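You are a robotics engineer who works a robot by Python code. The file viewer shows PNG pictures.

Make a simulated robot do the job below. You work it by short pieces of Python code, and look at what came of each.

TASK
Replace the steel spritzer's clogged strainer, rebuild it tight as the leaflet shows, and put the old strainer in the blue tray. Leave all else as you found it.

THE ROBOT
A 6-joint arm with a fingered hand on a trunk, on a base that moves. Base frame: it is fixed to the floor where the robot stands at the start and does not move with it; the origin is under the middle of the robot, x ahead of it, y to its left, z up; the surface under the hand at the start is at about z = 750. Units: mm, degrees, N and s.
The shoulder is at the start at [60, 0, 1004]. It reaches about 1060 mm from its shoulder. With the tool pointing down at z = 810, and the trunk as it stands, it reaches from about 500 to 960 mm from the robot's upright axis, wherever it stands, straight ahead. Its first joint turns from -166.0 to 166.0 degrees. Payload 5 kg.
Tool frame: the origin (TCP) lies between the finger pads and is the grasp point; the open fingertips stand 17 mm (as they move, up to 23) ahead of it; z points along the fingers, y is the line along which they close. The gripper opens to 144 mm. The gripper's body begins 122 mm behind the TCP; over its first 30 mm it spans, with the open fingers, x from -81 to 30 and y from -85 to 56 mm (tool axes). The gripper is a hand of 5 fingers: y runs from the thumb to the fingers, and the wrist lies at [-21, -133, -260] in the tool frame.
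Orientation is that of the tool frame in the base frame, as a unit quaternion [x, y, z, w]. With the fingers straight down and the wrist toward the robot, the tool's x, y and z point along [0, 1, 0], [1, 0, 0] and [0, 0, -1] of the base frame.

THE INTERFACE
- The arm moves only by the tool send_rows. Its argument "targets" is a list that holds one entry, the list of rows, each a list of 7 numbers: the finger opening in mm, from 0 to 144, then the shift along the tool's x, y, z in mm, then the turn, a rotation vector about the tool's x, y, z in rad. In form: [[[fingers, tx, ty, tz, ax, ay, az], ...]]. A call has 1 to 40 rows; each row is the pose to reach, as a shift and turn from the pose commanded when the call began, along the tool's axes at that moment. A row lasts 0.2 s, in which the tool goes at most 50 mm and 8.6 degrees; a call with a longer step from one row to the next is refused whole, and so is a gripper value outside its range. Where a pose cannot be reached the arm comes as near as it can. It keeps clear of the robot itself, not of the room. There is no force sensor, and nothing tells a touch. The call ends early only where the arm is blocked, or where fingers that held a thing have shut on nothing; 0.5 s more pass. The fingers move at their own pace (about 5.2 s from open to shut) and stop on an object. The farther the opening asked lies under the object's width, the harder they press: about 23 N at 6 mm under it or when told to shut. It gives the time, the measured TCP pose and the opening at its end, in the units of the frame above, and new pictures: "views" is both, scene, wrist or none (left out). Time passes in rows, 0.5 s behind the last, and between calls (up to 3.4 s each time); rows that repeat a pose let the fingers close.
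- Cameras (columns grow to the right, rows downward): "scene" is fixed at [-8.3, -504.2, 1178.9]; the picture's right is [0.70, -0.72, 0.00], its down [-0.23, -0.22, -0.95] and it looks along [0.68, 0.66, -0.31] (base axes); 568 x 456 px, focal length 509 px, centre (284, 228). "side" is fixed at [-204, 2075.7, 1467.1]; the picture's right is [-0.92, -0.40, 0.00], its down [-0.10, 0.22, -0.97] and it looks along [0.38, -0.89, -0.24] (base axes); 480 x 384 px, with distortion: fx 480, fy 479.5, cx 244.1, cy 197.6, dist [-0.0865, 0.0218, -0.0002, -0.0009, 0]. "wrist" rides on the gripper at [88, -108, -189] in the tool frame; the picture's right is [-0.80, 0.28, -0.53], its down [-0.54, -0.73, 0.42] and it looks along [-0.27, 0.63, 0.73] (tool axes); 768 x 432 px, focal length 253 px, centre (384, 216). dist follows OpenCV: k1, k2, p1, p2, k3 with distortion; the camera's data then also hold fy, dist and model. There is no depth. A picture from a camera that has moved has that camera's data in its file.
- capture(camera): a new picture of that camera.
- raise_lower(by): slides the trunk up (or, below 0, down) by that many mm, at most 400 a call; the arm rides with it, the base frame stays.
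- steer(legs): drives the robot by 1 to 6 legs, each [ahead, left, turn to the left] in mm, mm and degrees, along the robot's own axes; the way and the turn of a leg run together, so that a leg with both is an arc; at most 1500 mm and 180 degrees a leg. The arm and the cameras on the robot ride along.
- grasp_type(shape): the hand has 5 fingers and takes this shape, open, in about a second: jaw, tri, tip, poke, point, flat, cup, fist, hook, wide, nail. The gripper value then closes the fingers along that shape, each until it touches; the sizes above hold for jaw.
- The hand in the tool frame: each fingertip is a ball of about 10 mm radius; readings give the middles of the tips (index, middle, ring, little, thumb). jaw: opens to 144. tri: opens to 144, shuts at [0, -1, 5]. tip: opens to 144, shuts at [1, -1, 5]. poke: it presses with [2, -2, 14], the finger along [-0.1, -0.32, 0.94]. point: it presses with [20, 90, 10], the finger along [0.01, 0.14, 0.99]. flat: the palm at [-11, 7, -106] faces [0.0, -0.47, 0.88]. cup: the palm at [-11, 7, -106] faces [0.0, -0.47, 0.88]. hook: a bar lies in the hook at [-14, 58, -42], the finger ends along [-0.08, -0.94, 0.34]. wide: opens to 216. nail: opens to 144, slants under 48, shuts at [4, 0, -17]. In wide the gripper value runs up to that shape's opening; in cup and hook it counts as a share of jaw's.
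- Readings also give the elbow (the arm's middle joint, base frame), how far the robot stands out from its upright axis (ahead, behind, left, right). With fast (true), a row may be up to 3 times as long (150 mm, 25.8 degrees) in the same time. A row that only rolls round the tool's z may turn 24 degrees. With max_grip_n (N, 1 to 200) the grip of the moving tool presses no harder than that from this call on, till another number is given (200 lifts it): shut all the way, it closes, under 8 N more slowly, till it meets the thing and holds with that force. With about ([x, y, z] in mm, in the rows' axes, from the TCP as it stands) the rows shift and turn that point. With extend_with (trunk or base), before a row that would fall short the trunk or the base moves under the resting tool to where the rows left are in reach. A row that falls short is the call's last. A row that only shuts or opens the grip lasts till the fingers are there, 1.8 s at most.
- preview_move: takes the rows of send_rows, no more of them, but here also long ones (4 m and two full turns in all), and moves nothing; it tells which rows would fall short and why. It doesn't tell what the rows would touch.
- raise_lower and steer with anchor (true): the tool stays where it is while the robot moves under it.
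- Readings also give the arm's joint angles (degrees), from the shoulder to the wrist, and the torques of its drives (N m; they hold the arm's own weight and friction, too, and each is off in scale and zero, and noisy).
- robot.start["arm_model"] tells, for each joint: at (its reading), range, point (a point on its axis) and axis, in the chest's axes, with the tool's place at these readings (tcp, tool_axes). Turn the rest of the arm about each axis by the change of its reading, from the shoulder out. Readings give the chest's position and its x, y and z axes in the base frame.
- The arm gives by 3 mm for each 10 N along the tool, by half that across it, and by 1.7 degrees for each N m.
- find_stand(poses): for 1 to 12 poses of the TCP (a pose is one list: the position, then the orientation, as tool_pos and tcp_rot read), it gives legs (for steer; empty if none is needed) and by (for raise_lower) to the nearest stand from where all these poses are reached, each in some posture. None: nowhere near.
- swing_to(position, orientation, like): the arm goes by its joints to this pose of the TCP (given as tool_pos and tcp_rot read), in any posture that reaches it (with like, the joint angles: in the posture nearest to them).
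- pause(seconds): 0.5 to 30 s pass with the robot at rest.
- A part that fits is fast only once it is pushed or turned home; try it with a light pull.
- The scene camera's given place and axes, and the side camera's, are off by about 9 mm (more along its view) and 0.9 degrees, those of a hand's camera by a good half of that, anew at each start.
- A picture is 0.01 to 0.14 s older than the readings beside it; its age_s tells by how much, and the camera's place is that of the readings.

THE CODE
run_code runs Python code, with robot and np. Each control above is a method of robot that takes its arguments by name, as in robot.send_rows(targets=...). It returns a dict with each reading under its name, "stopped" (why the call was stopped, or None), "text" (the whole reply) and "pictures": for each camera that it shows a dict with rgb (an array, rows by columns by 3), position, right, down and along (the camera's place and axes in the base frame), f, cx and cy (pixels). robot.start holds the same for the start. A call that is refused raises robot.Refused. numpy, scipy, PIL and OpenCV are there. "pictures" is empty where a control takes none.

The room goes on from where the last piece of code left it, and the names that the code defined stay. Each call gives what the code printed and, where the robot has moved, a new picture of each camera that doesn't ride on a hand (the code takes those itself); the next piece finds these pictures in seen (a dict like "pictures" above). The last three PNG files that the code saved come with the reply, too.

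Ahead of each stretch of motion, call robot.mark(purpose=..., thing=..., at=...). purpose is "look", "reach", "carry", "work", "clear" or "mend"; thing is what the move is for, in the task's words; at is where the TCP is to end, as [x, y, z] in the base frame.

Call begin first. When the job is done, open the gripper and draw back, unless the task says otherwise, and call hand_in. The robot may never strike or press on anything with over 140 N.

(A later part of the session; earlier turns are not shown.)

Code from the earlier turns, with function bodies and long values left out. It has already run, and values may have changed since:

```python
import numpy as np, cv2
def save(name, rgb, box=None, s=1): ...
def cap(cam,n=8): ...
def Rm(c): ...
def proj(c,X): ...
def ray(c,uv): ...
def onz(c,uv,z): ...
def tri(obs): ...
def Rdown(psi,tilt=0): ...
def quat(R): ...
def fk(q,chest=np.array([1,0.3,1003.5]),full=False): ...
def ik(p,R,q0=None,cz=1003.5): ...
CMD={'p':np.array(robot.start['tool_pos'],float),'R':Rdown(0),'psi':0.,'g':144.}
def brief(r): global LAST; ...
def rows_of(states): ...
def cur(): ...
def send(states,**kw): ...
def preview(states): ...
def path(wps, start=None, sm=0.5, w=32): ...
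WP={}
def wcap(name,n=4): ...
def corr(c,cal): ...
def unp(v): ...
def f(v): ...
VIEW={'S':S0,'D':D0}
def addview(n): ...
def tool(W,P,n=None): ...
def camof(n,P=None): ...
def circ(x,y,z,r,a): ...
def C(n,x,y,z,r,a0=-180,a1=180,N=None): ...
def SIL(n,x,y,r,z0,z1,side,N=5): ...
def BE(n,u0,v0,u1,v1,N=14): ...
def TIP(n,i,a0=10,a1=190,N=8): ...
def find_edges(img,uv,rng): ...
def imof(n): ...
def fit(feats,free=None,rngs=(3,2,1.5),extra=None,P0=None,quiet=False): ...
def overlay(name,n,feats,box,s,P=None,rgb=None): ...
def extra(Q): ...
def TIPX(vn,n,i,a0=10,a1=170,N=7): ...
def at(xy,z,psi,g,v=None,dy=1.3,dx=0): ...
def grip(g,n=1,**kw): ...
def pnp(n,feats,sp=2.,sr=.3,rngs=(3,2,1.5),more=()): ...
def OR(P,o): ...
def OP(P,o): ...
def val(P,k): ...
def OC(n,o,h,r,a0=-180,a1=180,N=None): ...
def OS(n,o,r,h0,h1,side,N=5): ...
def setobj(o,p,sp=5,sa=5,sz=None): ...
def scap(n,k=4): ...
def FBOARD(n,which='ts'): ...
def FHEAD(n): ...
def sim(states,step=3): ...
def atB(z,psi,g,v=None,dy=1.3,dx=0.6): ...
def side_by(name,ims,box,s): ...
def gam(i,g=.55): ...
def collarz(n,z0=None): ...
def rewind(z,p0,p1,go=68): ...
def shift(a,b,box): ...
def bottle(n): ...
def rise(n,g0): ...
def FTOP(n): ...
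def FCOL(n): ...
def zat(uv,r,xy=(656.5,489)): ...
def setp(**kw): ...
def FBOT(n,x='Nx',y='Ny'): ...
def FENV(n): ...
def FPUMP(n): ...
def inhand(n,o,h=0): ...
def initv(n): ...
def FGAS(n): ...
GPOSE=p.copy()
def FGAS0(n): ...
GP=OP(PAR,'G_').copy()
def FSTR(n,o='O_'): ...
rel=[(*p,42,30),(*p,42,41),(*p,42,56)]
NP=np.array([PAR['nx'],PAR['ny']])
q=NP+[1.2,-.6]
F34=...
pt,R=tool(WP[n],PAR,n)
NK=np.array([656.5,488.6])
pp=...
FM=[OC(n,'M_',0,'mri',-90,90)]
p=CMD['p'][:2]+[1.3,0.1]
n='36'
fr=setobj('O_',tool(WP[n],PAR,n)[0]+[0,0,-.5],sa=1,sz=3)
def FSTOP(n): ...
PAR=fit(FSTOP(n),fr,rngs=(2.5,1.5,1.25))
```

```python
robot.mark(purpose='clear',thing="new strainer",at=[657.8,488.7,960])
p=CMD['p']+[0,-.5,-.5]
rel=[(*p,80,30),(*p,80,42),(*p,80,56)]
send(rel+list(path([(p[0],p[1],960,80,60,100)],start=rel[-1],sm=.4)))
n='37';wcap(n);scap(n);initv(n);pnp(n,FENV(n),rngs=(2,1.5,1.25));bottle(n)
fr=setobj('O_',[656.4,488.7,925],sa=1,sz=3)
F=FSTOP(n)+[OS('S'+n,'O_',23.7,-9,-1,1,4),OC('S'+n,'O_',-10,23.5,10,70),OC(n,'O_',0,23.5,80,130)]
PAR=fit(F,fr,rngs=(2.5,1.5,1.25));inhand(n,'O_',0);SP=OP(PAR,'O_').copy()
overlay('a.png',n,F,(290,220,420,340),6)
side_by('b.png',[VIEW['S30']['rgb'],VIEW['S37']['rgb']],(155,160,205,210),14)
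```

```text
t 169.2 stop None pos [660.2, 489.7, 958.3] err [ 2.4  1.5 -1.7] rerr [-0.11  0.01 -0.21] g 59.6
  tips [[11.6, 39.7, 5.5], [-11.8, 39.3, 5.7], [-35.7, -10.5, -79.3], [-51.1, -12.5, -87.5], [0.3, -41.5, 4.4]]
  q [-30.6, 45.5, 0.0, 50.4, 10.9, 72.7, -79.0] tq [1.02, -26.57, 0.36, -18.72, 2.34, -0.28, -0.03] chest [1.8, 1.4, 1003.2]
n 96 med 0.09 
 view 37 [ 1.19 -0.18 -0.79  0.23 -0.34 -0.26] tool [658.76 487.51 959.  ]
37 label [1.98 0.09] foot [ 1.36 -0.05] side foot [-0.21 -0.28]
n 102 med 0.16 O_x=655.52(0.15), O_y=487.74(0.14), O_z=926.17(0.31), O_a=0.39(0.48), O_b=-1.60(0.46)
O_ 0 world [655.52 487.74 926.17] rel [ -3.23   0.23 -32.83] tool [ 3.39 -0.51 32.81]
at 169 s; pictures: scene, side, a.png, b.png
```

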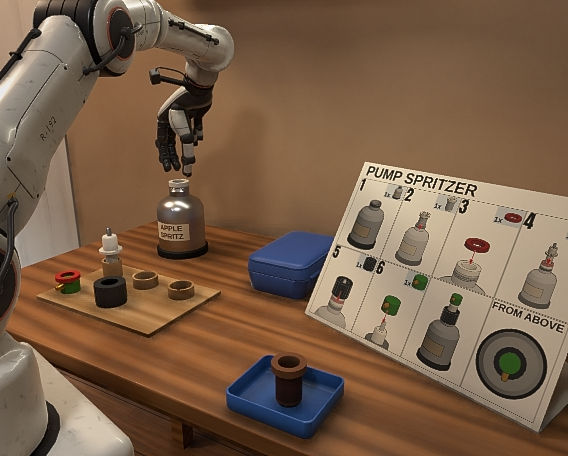

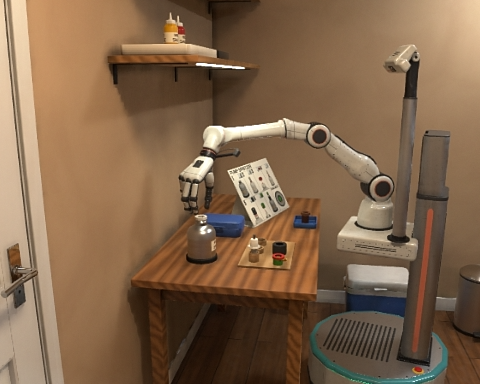

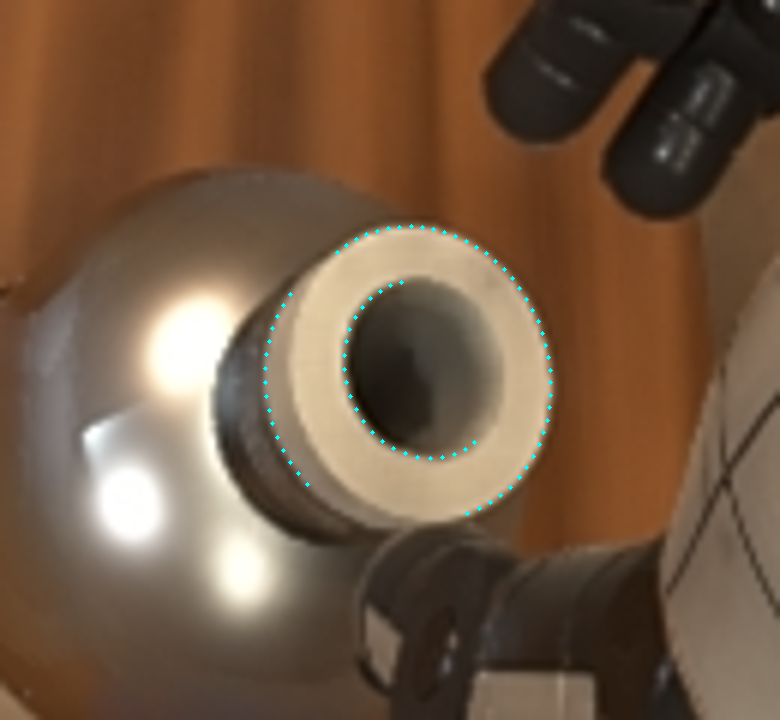

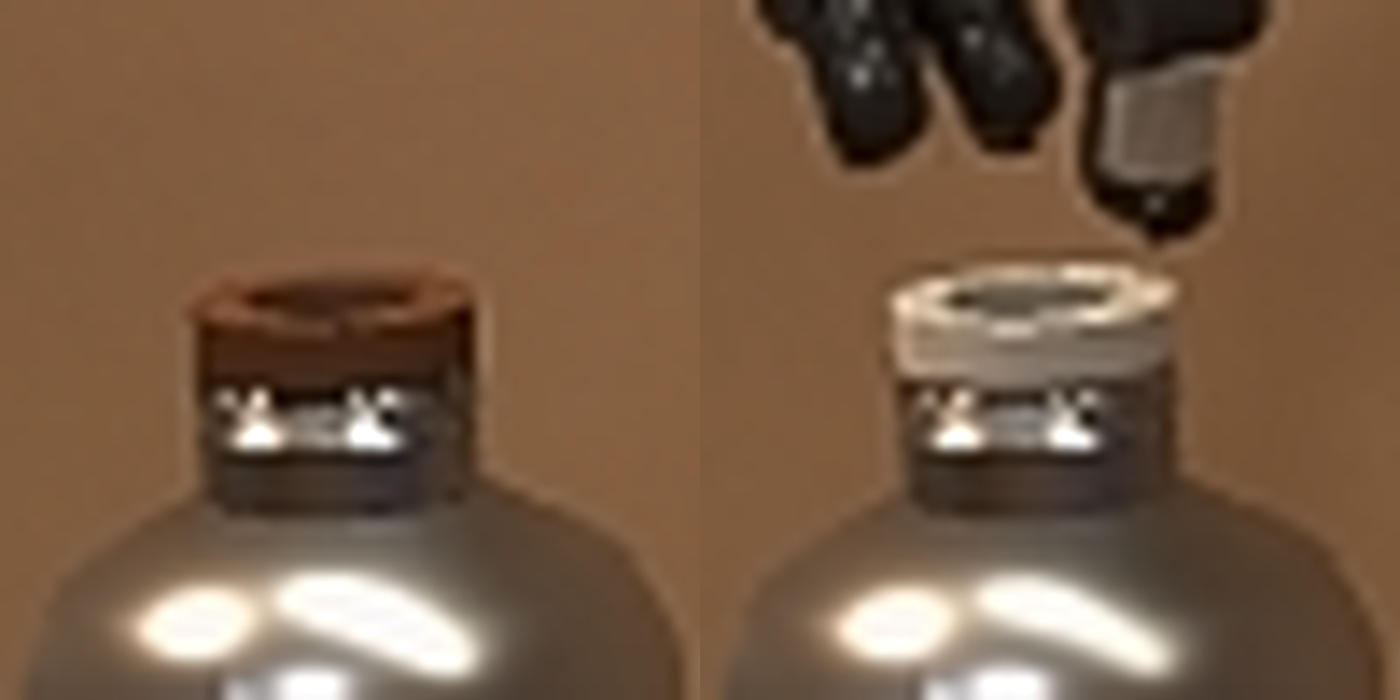

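```python
robot.mark(purpose='reach',thing="spritzer's red sealing ring",at=[353,441,793])
q=GPOSE[:2]+[-1.2,.4]
send(path([(600,480,965,80,60,150),(400,443,925,90,60,220),(*q,885,90,60,170),(*q,825,90,60,130),(*q,792.8,90,58,60)]))
n='38';wcap(n);scap(n)
initv(n);pnp(n,[BE(n,-1,-.95,-1,.95,24),BE(n,-.95,1,-.6,1,8)],sp=1.5,rngs=(2,1.5,1.25))
fr=setobj('G_',GP,sa=.2,sz=.4);PAR=fit(FGAS(n)[:3]+FGAS0('37')[2:],fr,rngs=(2.5,1.5,1.25));inhand(n,'G_',0)
overlay('a.png',n,FGAS(n),(290,210,430,340),6)
```

```text
t 172.8 stop None pos [351.9, 440.6, 794.0] err [-1.04 -0.24  1.2 ] rerr [-0.23 -0.23 -0.11] g 58.5
  tips [[11.2, 39.1, 6.8], [-11.8, 39.3, 5.7], [-35.7, -10.5, -79.3], [-51.1, -12.5, -87.5], [0.3, -41.5, 4.4]]
  q [-44.4, 15.6, 0.0, 122.4, 54.3, 33.2, -107.3] tq [0.82, -16.65, 1.35, -14.22, 1.48, 0.57, 0.17] chest [1.4, 1.1, 1002.8]
n 20 med 0.08 
 view 38 [-0.96 -0.2  -0.24  0.03  0.04 -0.18] tool [351.74 440.13 792.35]
n 95 med 0.22 G_x=351.23(0.12), G_y=441.21(0.15), G_z=791.18(0.23), G_a=-0.09(0.18), G_b=0.14(0.18)
G_ 0 world [351.23 441.21 791.18] rel [-0.51  1.08 -1.18] tool [0.51 1.08 1.18]
at 173 s; pictures: scene, side, a.png
```

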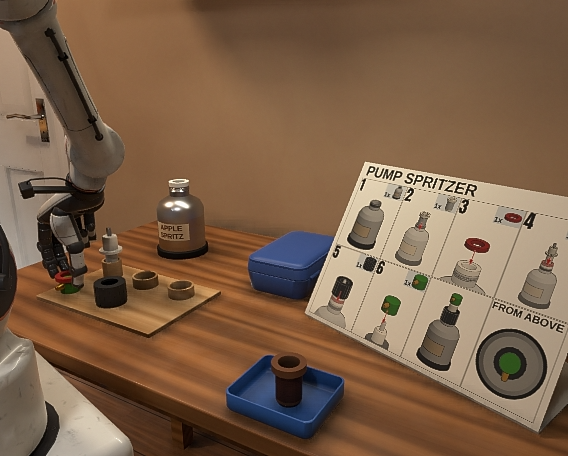

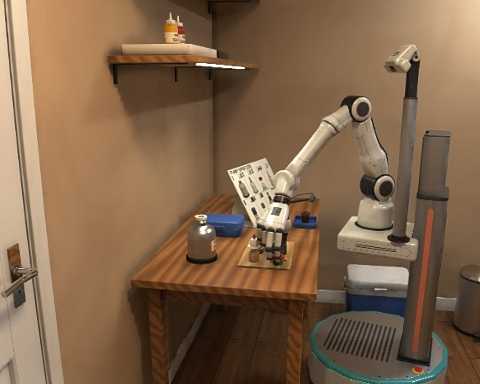

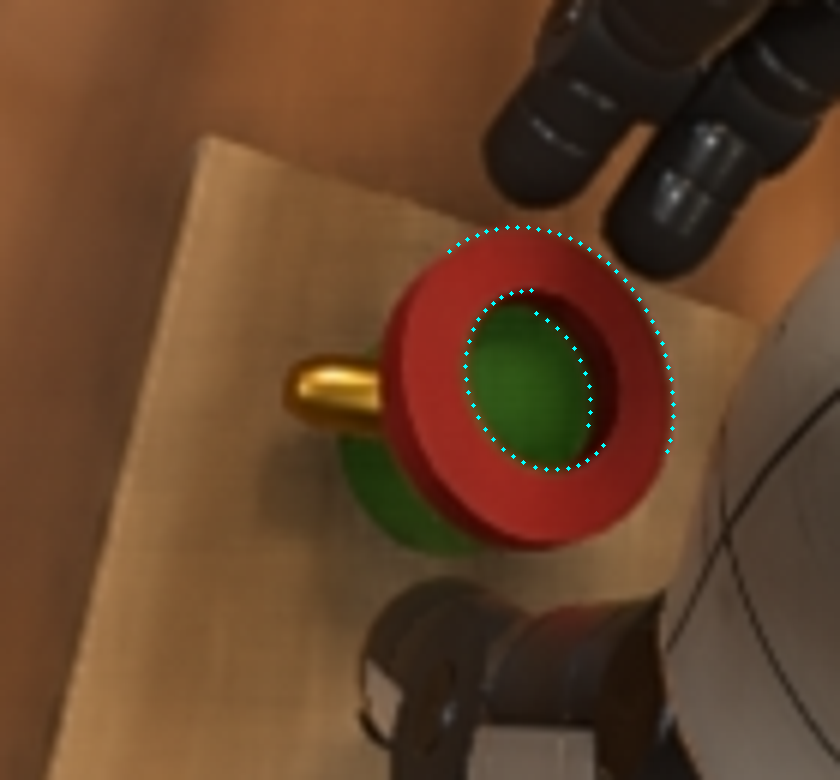

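```python
robot.mark(purpose='carry',thing="spritzer's red sealing ring",at=[657,488.3,934.5])
p=CMD['p']+[0,0.6,0.9]
pp=[(*p,90,55),(*p,90,30),(*p,90,30),(*p,90,30)]
q=np.array([657.2,488.0])
pp+=list(path([(*(p+[0,0,5]),90,30,18),(p[0],p[1],885,90,30,130),(400,446,930,88,30,170),(600,480,968,80,30,215),(*q,964,80,30,130),(*q,942,80,30,45)],start=pp[-1]))
send(pp,max_grip_n=6)
n='39';wcap(n);scap(n);initv(n);pnp(n,FENV(n),rngs=(2,1.5,1.25))
fr=setobj('G_',tool(WP[n],PAR,n)[0]+[0,0,-2],sa=3,sz=3);PAR=fit(FGAS(n),fr,rngs=(2.5,1.5,1.25));X,rl=inhand(n,'G_',-8)
fr=setobj('O_',[656.3,488.4,924.8],sa=.1,sz=.3)
FO=[OC(n,'O_',-10,23.6,-65,20)]+[OS('S38','O_',23.7,-9,-1,sd,4) for sd in(1,-1)]+[OC('37','O_',0,23.7,-280,-75),OC('37','O_',0,14.2,-100,100)]
PAR=fit(FO,fr,rngs=(2,1.5,1.25))
overlay('a.png',n,FGAS(n)+FO,(290,210,430,340),7)
overlay('b.png','S'+n,FGAS(n),(40,140,220,320),6)
```

```text
t 178.6 stop None pos [658.8, 488.7, 940.4] err [ 1.6  0.7 -1.6] rerr [0.12 0.1  0.02] g 38.9
  tips [[12.9, 27.7, 6.4], [-12.0, 29.1, 5.2], [-36.1, -6.2, -92.9], [-52.5, -6.6, -99.5], [-0.3, -30.7, 3.6]]
  q [-30.5, 45.2, 0.0, 53.3, 13.0, 70.0, -80.0] tq [1.35, -26.7, 1.23, -19.1, 2.24, -0.2, 0.12] chest [2.5, 1.6, 1003.7]
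n 93 med 0.11 
 view 39 [ 0.47  0.62 -0.59  0.25 -0.1  -0.1 ] tool [657.44 488.11 941.2 ]
n 82 med 0.14 G_x=657.78(0.24), G_y=488.42(0.22), G_z=939.51(0.44), G_a=0.14(0.53), G_b=-1.09(0.43)
G_ -8 world [657.93 488.44 931.52] rel [ 0.49  0.33 -9.68] tool [-0.42  0.37  9.68]
n 90 med 0.16 O_x=656.35(0.13), O_y=488.27(0.13), O_z=925.06(0.26), O_a=0.01(0.10), O_b=-0.02(0.10)
at 179 s; pictures: scene, side, a.png, b.png
```

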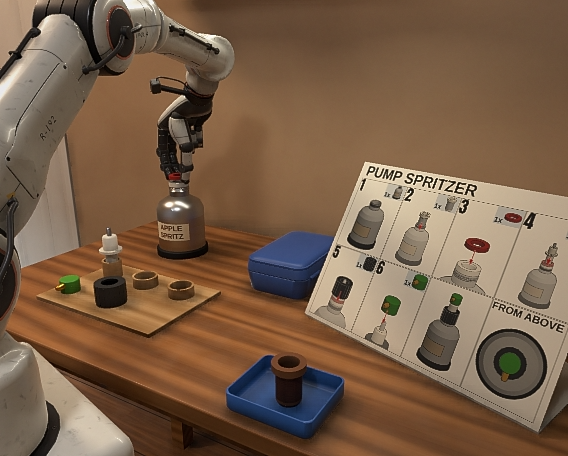

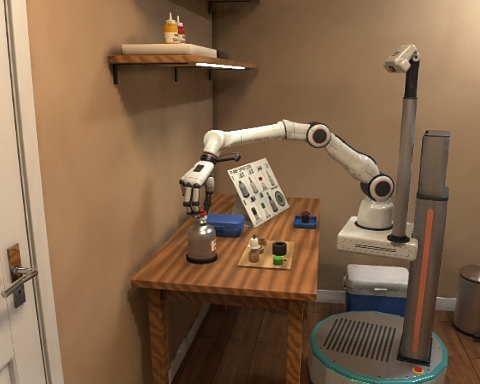

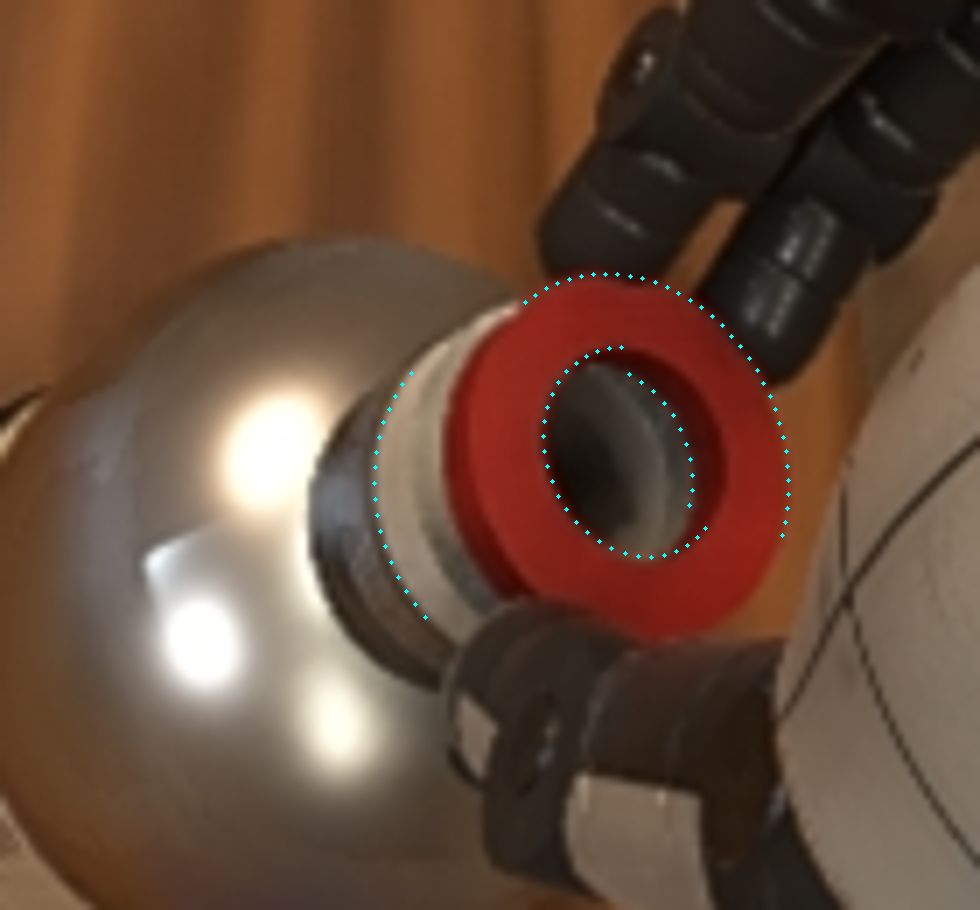

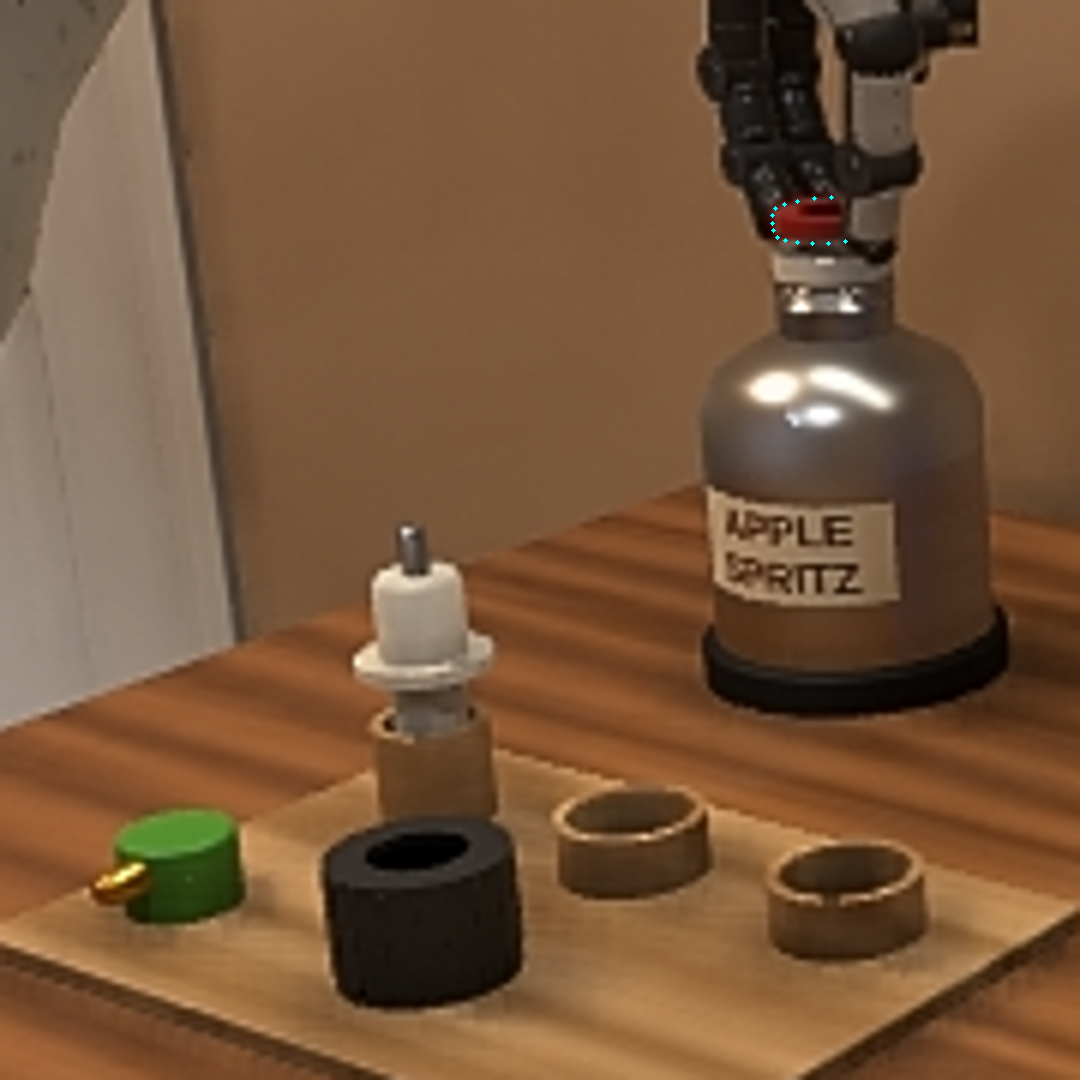

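```python
p=CMD['p']+[-1.3,-0.1,-7.4]
send(path([(p[0],p[1],p[2]+3.5,80,30,14),(*p,80,30,12)],sm=.3))
n='40';wcap(n);scap(n);initv(n);pnp(n,FENV(n)+[OC(n,'O_',-10,23.6,-65,20)],rngs=(2,1.5,1.25))
fr=setobj('G_',tool(WP[n],PAR,n)[0]+[0,0,-2],sa=3,sz=3);PAR=fit(FGAS(n),fr,rngs=(2.5,1.5,1.25));X,rl=inhand(n,'G_',-8)
overlay('a.png',n,FGAS(n),(290,210,430,340),7)
```

```text
t 179.8 stop None pos [656.4, 489.6, 934.6] err [0.5 1.7 0. ] rerr [0.24 0.09 0.02] g 39.0
  tips [[12.9, 27.7, 6.4], [-12.0, 29.1, 5.2], [-36.1, -6.2, -92.9], [-52.5, -6.6, -99.5], [-0.3, -30.7, 3.6]]
  q [-30.6, 45.2, 0.0, 54.3, 13.7, 68.9, -80.2] tq [1.94, -26.16, 1.18, -18.41, 1.8, -0.46, 0.04] chest [2.5, 1.7, 1003.8]
n 109 med 0.08 
 view 40 [ 0.42  1.58  0.14  0.36 -0.08 -0.08] tool [656.09 488.97 934.53]
n 84 med 0.15 G_x=656.11(0.21), G_y=489.13(0.19), G_z=933.46(0.37), G_a=-0.01(0.50), G_b=-0.79(0.43)
G_ -8 world [656.22 489.13 925.46] rel [ 0.13  0.16 -9.07] tool [-0.1   0.13  9.07]
at 180 s; pictures: scene, side, a.png
```

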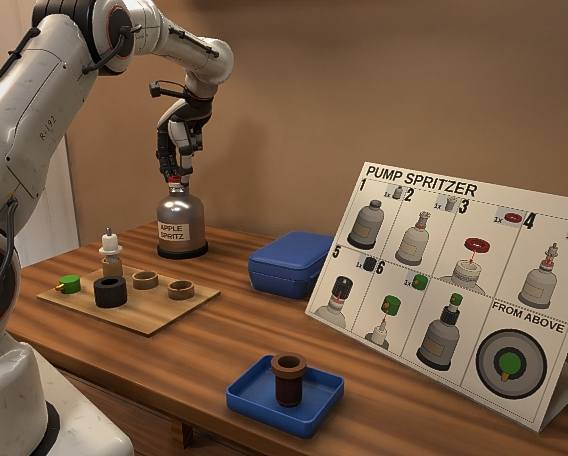

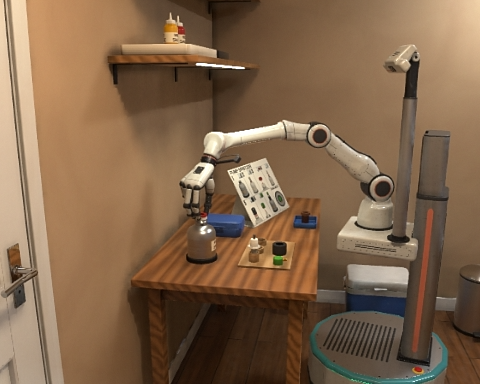

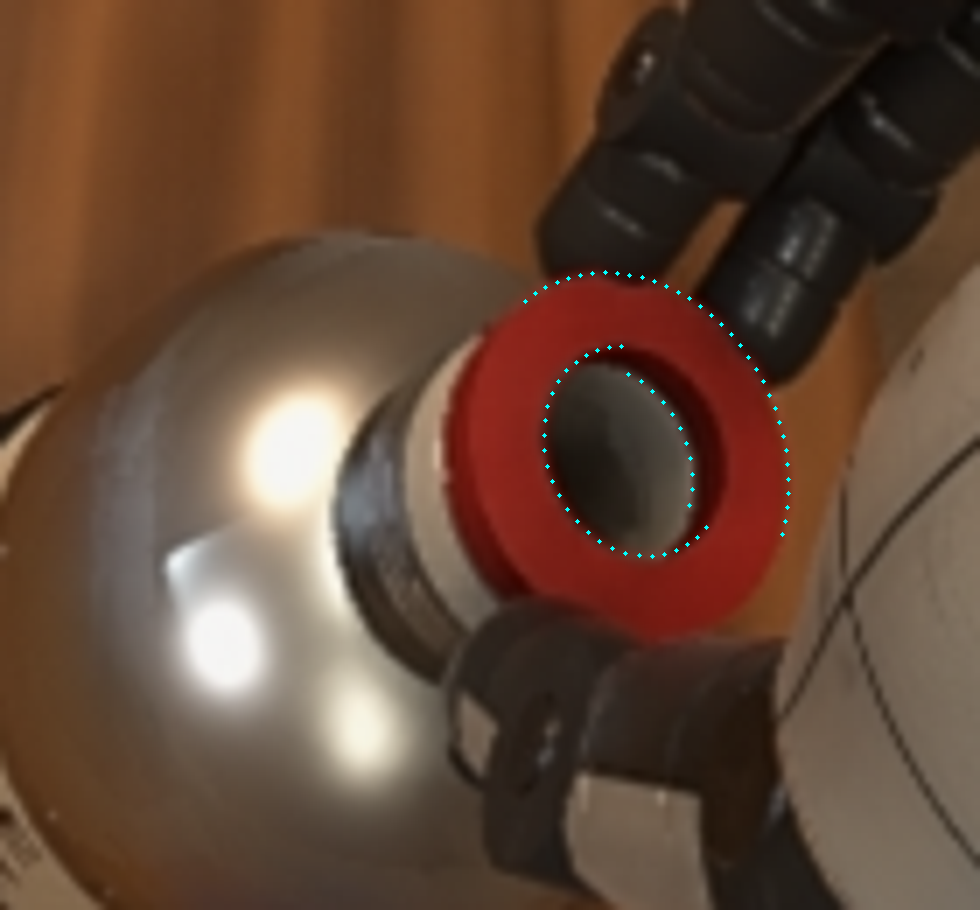

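```python
robot.mark(purpose='clear',thing="spritzer's red sealing ring",at=[656,488,968])
p=CMD['p']+[0,-.4,0]
rel=[(*p,80,30),(*p,80,42),(*p,80,56)]
send(rel+list(path([(p[0],p[1],968,80,58,100)],start=rel[-1],sm=.4)))
n='41';wcap(n);scap(n);initv(n);pnp(n,FENV(n),rngs=(2,1.5,1.25))
fr=setobj('G_',[656.3,488.6,932.6],sa=.2,sz=.6);PAR=fit(FGAS0(n),fr,rngs=(3,1.5,1.25));GP2=OP(PAR,'G_').copy()
overlay('c.png',n,FGAS0(n),(290,220,420,340),6)
assert np.linalg.norm(GP2[:2]-[656.4,488.4])<2
n='26';initv(n);pnp(n,[BE(n,-1,-.2,-1,.95,24),BE(n,-.95,1,.2,1,14),C(n,'sx','sy','sz','sri'),BE(n,1,-.3,1,.4,12)],rngs=(2,1.5,1.25))
fr=setobj('P_',[448.3,446.5,818],sa=3,sz=3)
def FPH(n,s): return [OC(n,'P_','pth',14.4,90,235),OC(n,'P_',0,'pfr',-115,-50),OC(n,'P_','pth',4,-70,70,5),OS(s,'P_',14.6,5,27,-1),OS(s,'P_',14.6,5,27,1),OC(s,'P_',-4,'pfr',-70,70),OS(s,'P_',4,36,47,-1,4),OS(s,'P_',4,36,47,1,4),OS(s,'P_','ptr',-20,-14,1,3),OS(s,'P_','ptr',-20,-14,-1,3)]
PAR=fit(FPH(n,'S41'),fr,rngs=(3,2,1.5,1.25));X,_=inhand(n,'P_',15)
overlay('a.png',n,FPH(n,'S41'),(290,220,420,340),6)
overlay('b.png','S41',FPH(n,'S41'),(85,215,140,285),10)
```

```text
t 182.1 stop None pos [657.1, 489.2, 968.5] err [1.2 1.7 0.5] rerr [0.12 0.1  0.02] g 56.6
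  tips [[13.1, 39.2, 6.1], [-11.7, 39.4, 4.9], [-34.5, -11.1, -78.6], [-51.2, -11.6, -88.1], [-0.4, -40.0, 3.6]]
  q [-30.6, 44.9, 0.0, 50.1, 10.6, 73.6, -79.0] tq [1.86, -26.27, 0.73, -18.61, 2.2, -0.21, 0.05] chest [2.5, 1.7, 1003.7]
n 94 med 0.08 
 view 41 [ 0.55  1.23  0.81  0.38 -0.17 -0.13] tool [656.22 488.21 968.6 ]
n 89 med 0.16 G_x=655.70(0.14), G_y=488.24(0.13), G_z=932.54(0.24), G_a=-0.15(0.19), G_b=0.03(0.18)
n 84 med 0.08 
 view 26 [ 0.13  1.67 -2.3  -0.01  0.1  -0.09] tool [449.6  446.59 892.49]
n 57 med 0.2 P_x=448.47(0.28), P_y=446.95(0.30), P_z=818.22(0.41), P_a=2.00(0.63), P_b=-0.67(0.64)
P_ 15 world [448.29 446.43 833.21] rel [ -1.31  -0.17 -59.28] tool [ 1.17 -0.36 59.28]
at 182 s; pictures: scene, side, c.png, a.png, b.png
```

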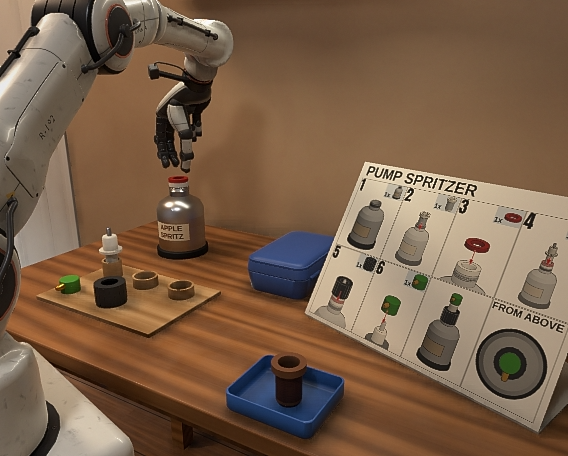

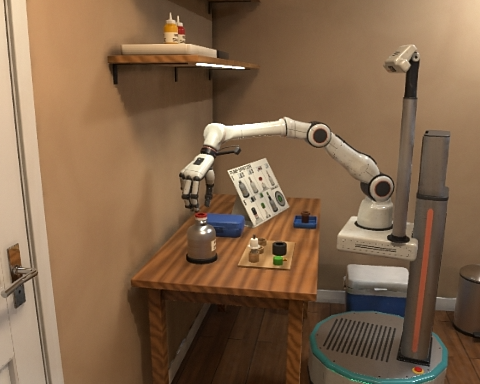

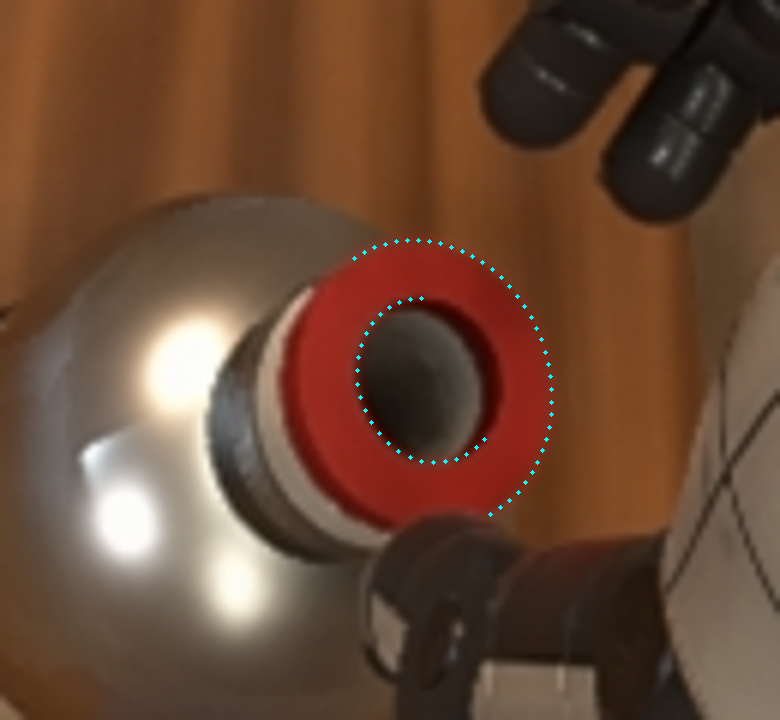

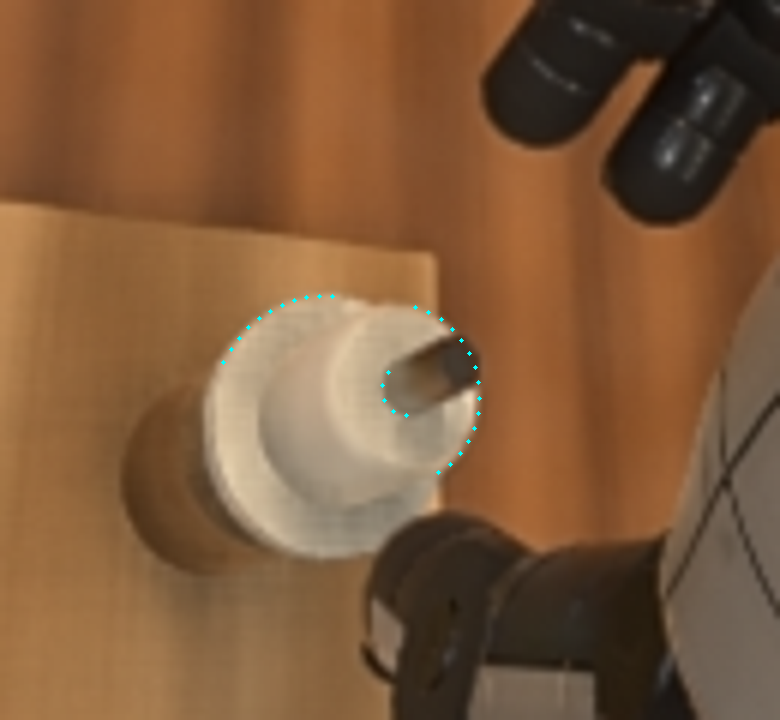

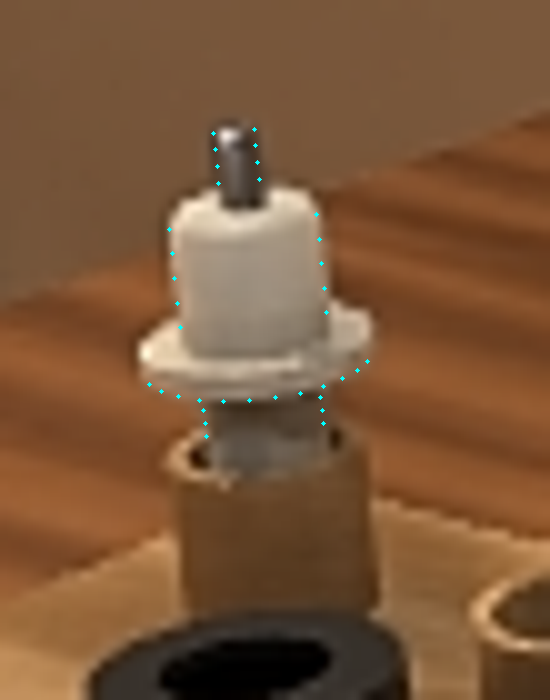

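```python
robot.mark(purpose='reach',thing="spritzer's pump",at=[449,446,839.5])
q=np.array([449.2,444.8])
send(path([(600,478,968,80,56,150),(465,448,925,80,52,210),(*q,895,80,50,140),(*q,839.5,80,48,70)]))
n='42';wcap(n);scap(n);initv(n)
pnp(n,[BE(n,-1,.3,-1,.95,14),BE(n,-.95,1,.2,1,14),C(n,'sx','sy','sz','sri'),BE(n,1,-.1,1,.35,12)],rngs=(2,1.5,1.25))
PAR=fit(FPH(n,'S41')+FPH('26','S41')[:3],fr,rngs=(2,1.5,1.25));X,rl=inhand(n,'P_',16)
overlay('a.png',n,FPH(n,'S41'),(290,210,430,340),6)
```

```text
t 185.2 stop None pos [449.2, 445.4, 839.7] err [-0.   0.6  0.2] rerr [0.13 0.22 0.02] g 49.2
  tips [[13.4, 34.1, 4.9], [-12.9, 34.7, 4.5], [-34.5, -10.4, -78.0], [-52.2, -12.4, -87.1], [0.0, -34.3, 3.7]]
  q [-38.5, 18.5, 0.0, 110.1, 40.4, 36.8, -89.8] tq [0.74, -18.92, 0.53, -15.5, 1.49, -0.01, 0.04] chest [-0.0, 1.5, 1003.3]
n 77 med 0.08 
 view 42 [-0.22  1.3  -1.19  0.22  0.21 -0.05] tool [448.74 445.59 838.1 ]
n 92 med 0.23 P_x=448.13(0.23), P_y=446.81(0.25), P_z=817.90(0.38), P_a=1.54(0.45), P_b=-0.23(0.51)
P_ 16 world [448.06 446.38 833.9 ] rel [-0.68  0.8  -4.21] tool [0.79 0.65 4.21]
at 185 s; pictures: scene, side, a.png
```

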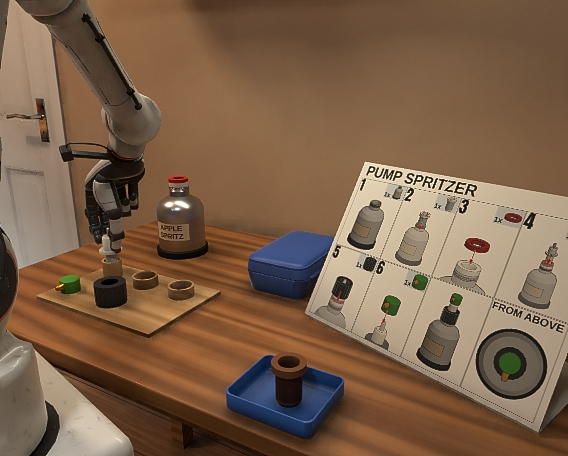

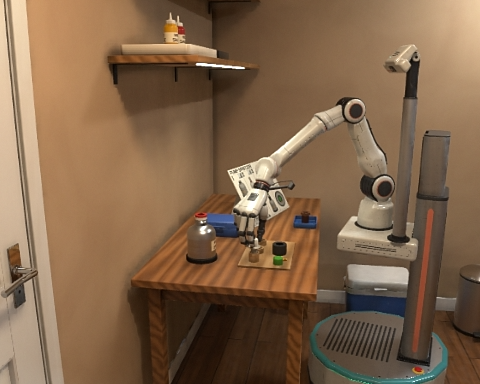

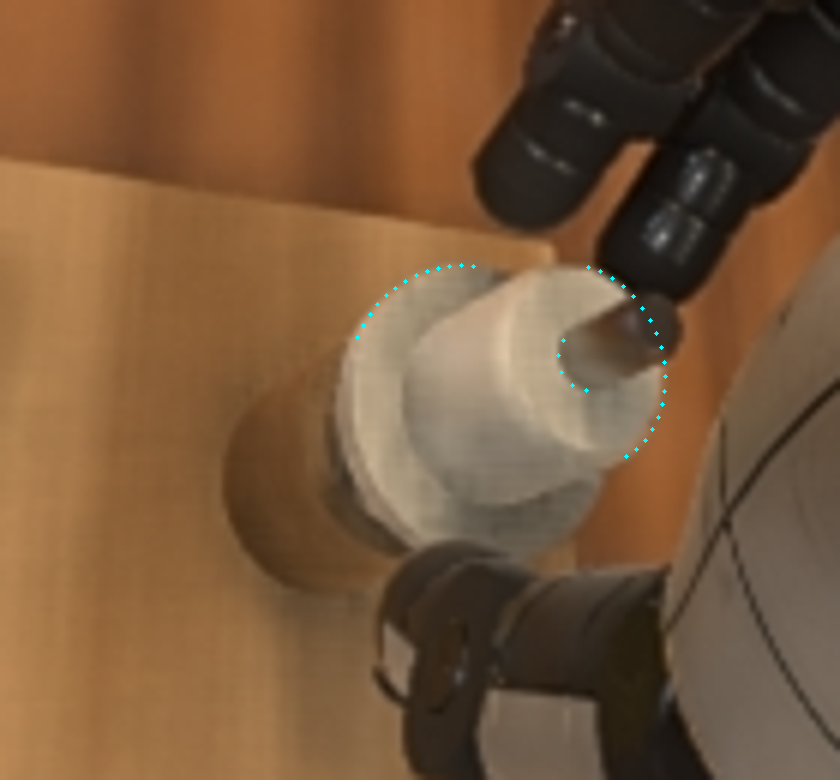

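```python
robot.mark(purpose='carry',thing="spritzer's pump",at=[657,488,959])
p=CMD['p']+[0,0.5,1.0]
pp=[(*p,80,44),(*p,80,14),(*p,80,14)]
q=np.array([656.8,487.8])
pp+=list(path([(*(p+[0,0,6]),80,14,20),(p[0],p[1],905,80,14,80),(500,455,1005,80,14,180),(610,480,1040,80,14,200),(*q,1038,80,14,120),(*q,1020,80,14,45)],start=pp[-1]))
send(pp,max_grip_n=13)
n='43';wcap(n);scap(n);initv(n);pnp(n,FENV(n),rngs=(2,1.5,1.25))
fr=setobj('P_',tool(WP[n],PAR,n)[0]+[-1,0,-21.3],sa=3,sz=3)
PAR=fit(FPUMP(n),fr,rngs=(2.5,1.5,1.25));inhand(n,'P_',0);X,rl=inhand(n,'P_',-59)
fr=setobj('G_',GP2,sa=.2,sz=.3)
FG=[OC(n,'G_',0,'gro',-115,-75),OC(n,'G_',0,'gro',80,110),OC(n,'G_',0,'gri',-80,90),OS('S'+n,'G_','gro',-7,-1,1,3),OS('S'+n,'G_','gro',-7,-1,-1,3)]
PAR=fit(FG,fr,rngs=(2,1.5,1.25))
overlay('a.png',n,FPUMP(n)+FG,(290,230,420,340),8)
overlay('b.png','S'+n,FPUMP(n)+FG,(150,120,210,200),10)
```

```text
t 190.4 stop None pos [659.2, 489.5, 1019.4] err [ 2.4  1.7 -0.6] rerr [0.12 0.1  0.02] g 25.5
  tips [[13.7, 20.8, 5.6], [-11.2, 20.7, 5.0], [-36.5, -5.5, -92.7], [-51.6, -7.5, -99.9], [0.2, -20.3, 3.2]]
  q [-30.6, 46.4, 0.0, 40.4, 5.7, 82.6, -77.7] tq [1.1, -27.53, 0.27, -18.68, 2.29, -0.41, 0.07] chest [1.1, 0.4, 1003.3]
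n 96 med 0.09 
 view 43 [ 0.5   0.74 -0.05  0.32 -0.11 -0.08] tool [ 657.07  488.03 1019.74]
n 86 med 0.22 P_x=655.58(0.24), P_y=488.69(0.26), P_z=1000.29(0.45), P_a=0.60(0.22), P_b=-1.03(0.20)
P_ 0 world [ 655.58  488.69 1000.29] rel [ -1.49   0.66 -19.45] tool [ 1.6   0.27 19.45]
P_ -59 world [656.64 489.31 941.3 ] rel [ -0.43   1.28 -78.44] tool [ 0.72  0.73 78.45]
n 33 med 0.18 G_x=655.55(0.16), G_y=488.50(0.15), G_z=932.45(0.29), G_a=-0.00(0.20), G_b=0.01(0.20)
at 190 s; pictures: scene, side, a.png, b.png
```

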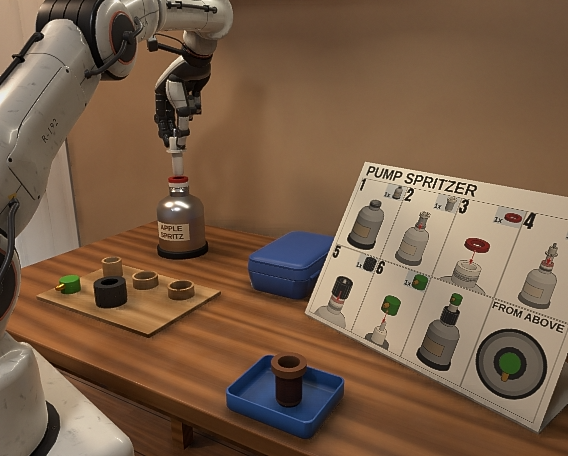

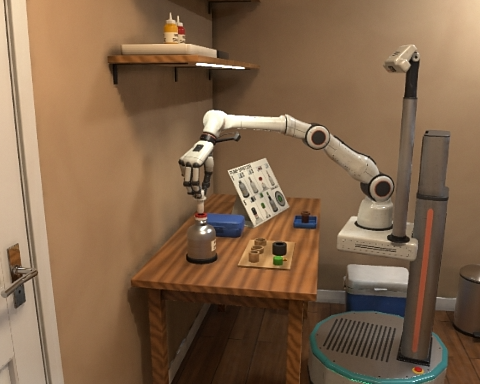

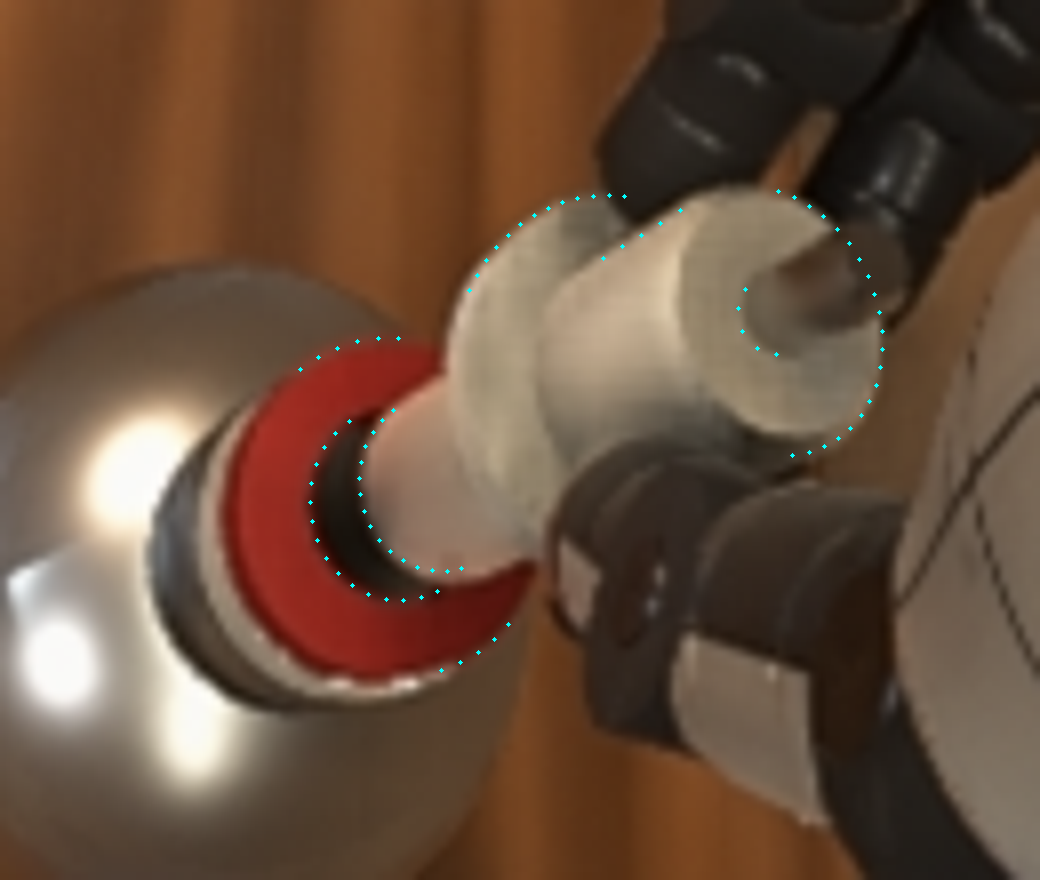

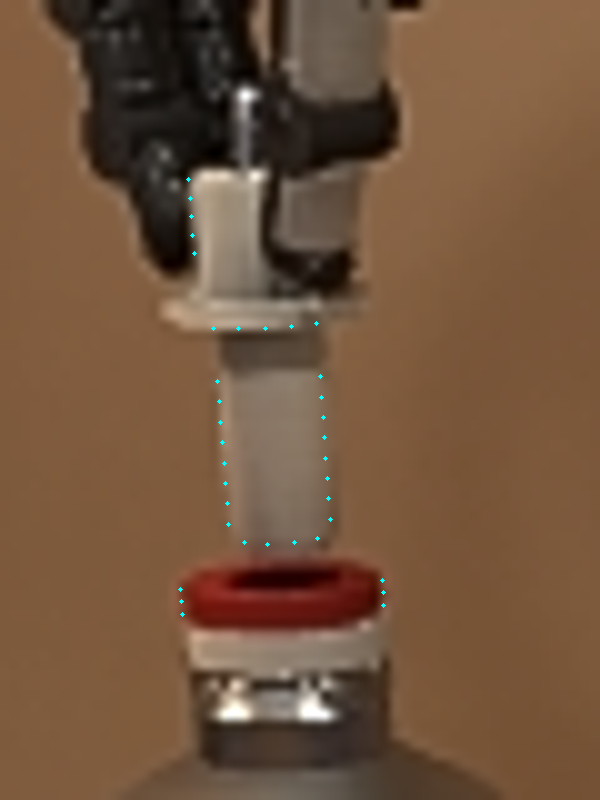

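```python
p=CMD['p'][:2]+[-.7,-1.2];p2=CMD['p'][:2]+[.6,-1.1]
send(path([(*p,1015,80,14,20),(*p,1000,80,14,25),(*p2,964,80,14,50),(*p2,956,80,14,16)],sm=.4))
n='44';wcap(n);scap(n);initv(n);pnp(n,FENV(n),rngs=(2,1.5,1.25));bottle(n)
fr=setobj('P_',tool(WP[n],PAR,n)[0]+[-1.5,0.5,-19.4],sa=1.5,sz=3)
def FPT(n): F=FPUMP(n);return [F[i] for i in (0,1,3,4,7,9)]
PAR=fit(FPT(n),fr,rngs=(2.5,1.5,1.25));inhand(n,'P_',0)
overlay('a.png',n,FPT(n),(290,220,420,340),7)
side_by('b.png',[VIEW['S22']['rgb'],VIEW['S44']['rgb']],(150,140,210,210),11)
```

```text
t 193.1 stop None pos [657.2, 488.0, 957.5] err [-0.2  1.3  1.5] rerr [0.24 0.09 0.02] g 25.8
  tips [[13.7, 20.8, 5.6], [-11.2, 20.7, 5.0], [-36.5, -5.5, -92.7], [-51.6, -7.5, -99.9], [0.1, -21.7, 3.1]]
  q [-30.5, 44.8, 0.0, 51.8, 11.8, 72.0, -79.6] tq [1.34, -27.23, 1.07, -18.14, 2.21, -0.28, 0.11] chest [1.1, 0.4, 1003.4]
n 96 med 0.1 
 view 44 [-0.29  0.46  1.35  0.43 -0.1  -0.07] tool [656.88 486.65 957.14]
44 label [2.02 0.08] foot [ 1.37 -0.05] side foot [-0.22 -0.28]
n 47 med 0.21 P_x=655.70(0.29), P_y=487.85(0.31), P_z=936.43(0.50), P_a=-0.13(0.57), P_b=0.06(0.68)
P_ 0 world [655.7  487.85 936.43] rel [ -1.18   1.2  -20.7 ] tool [ 1.38  0.82 20.71]
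at 193 s; pictures: scene, side, a.png, b.png
```

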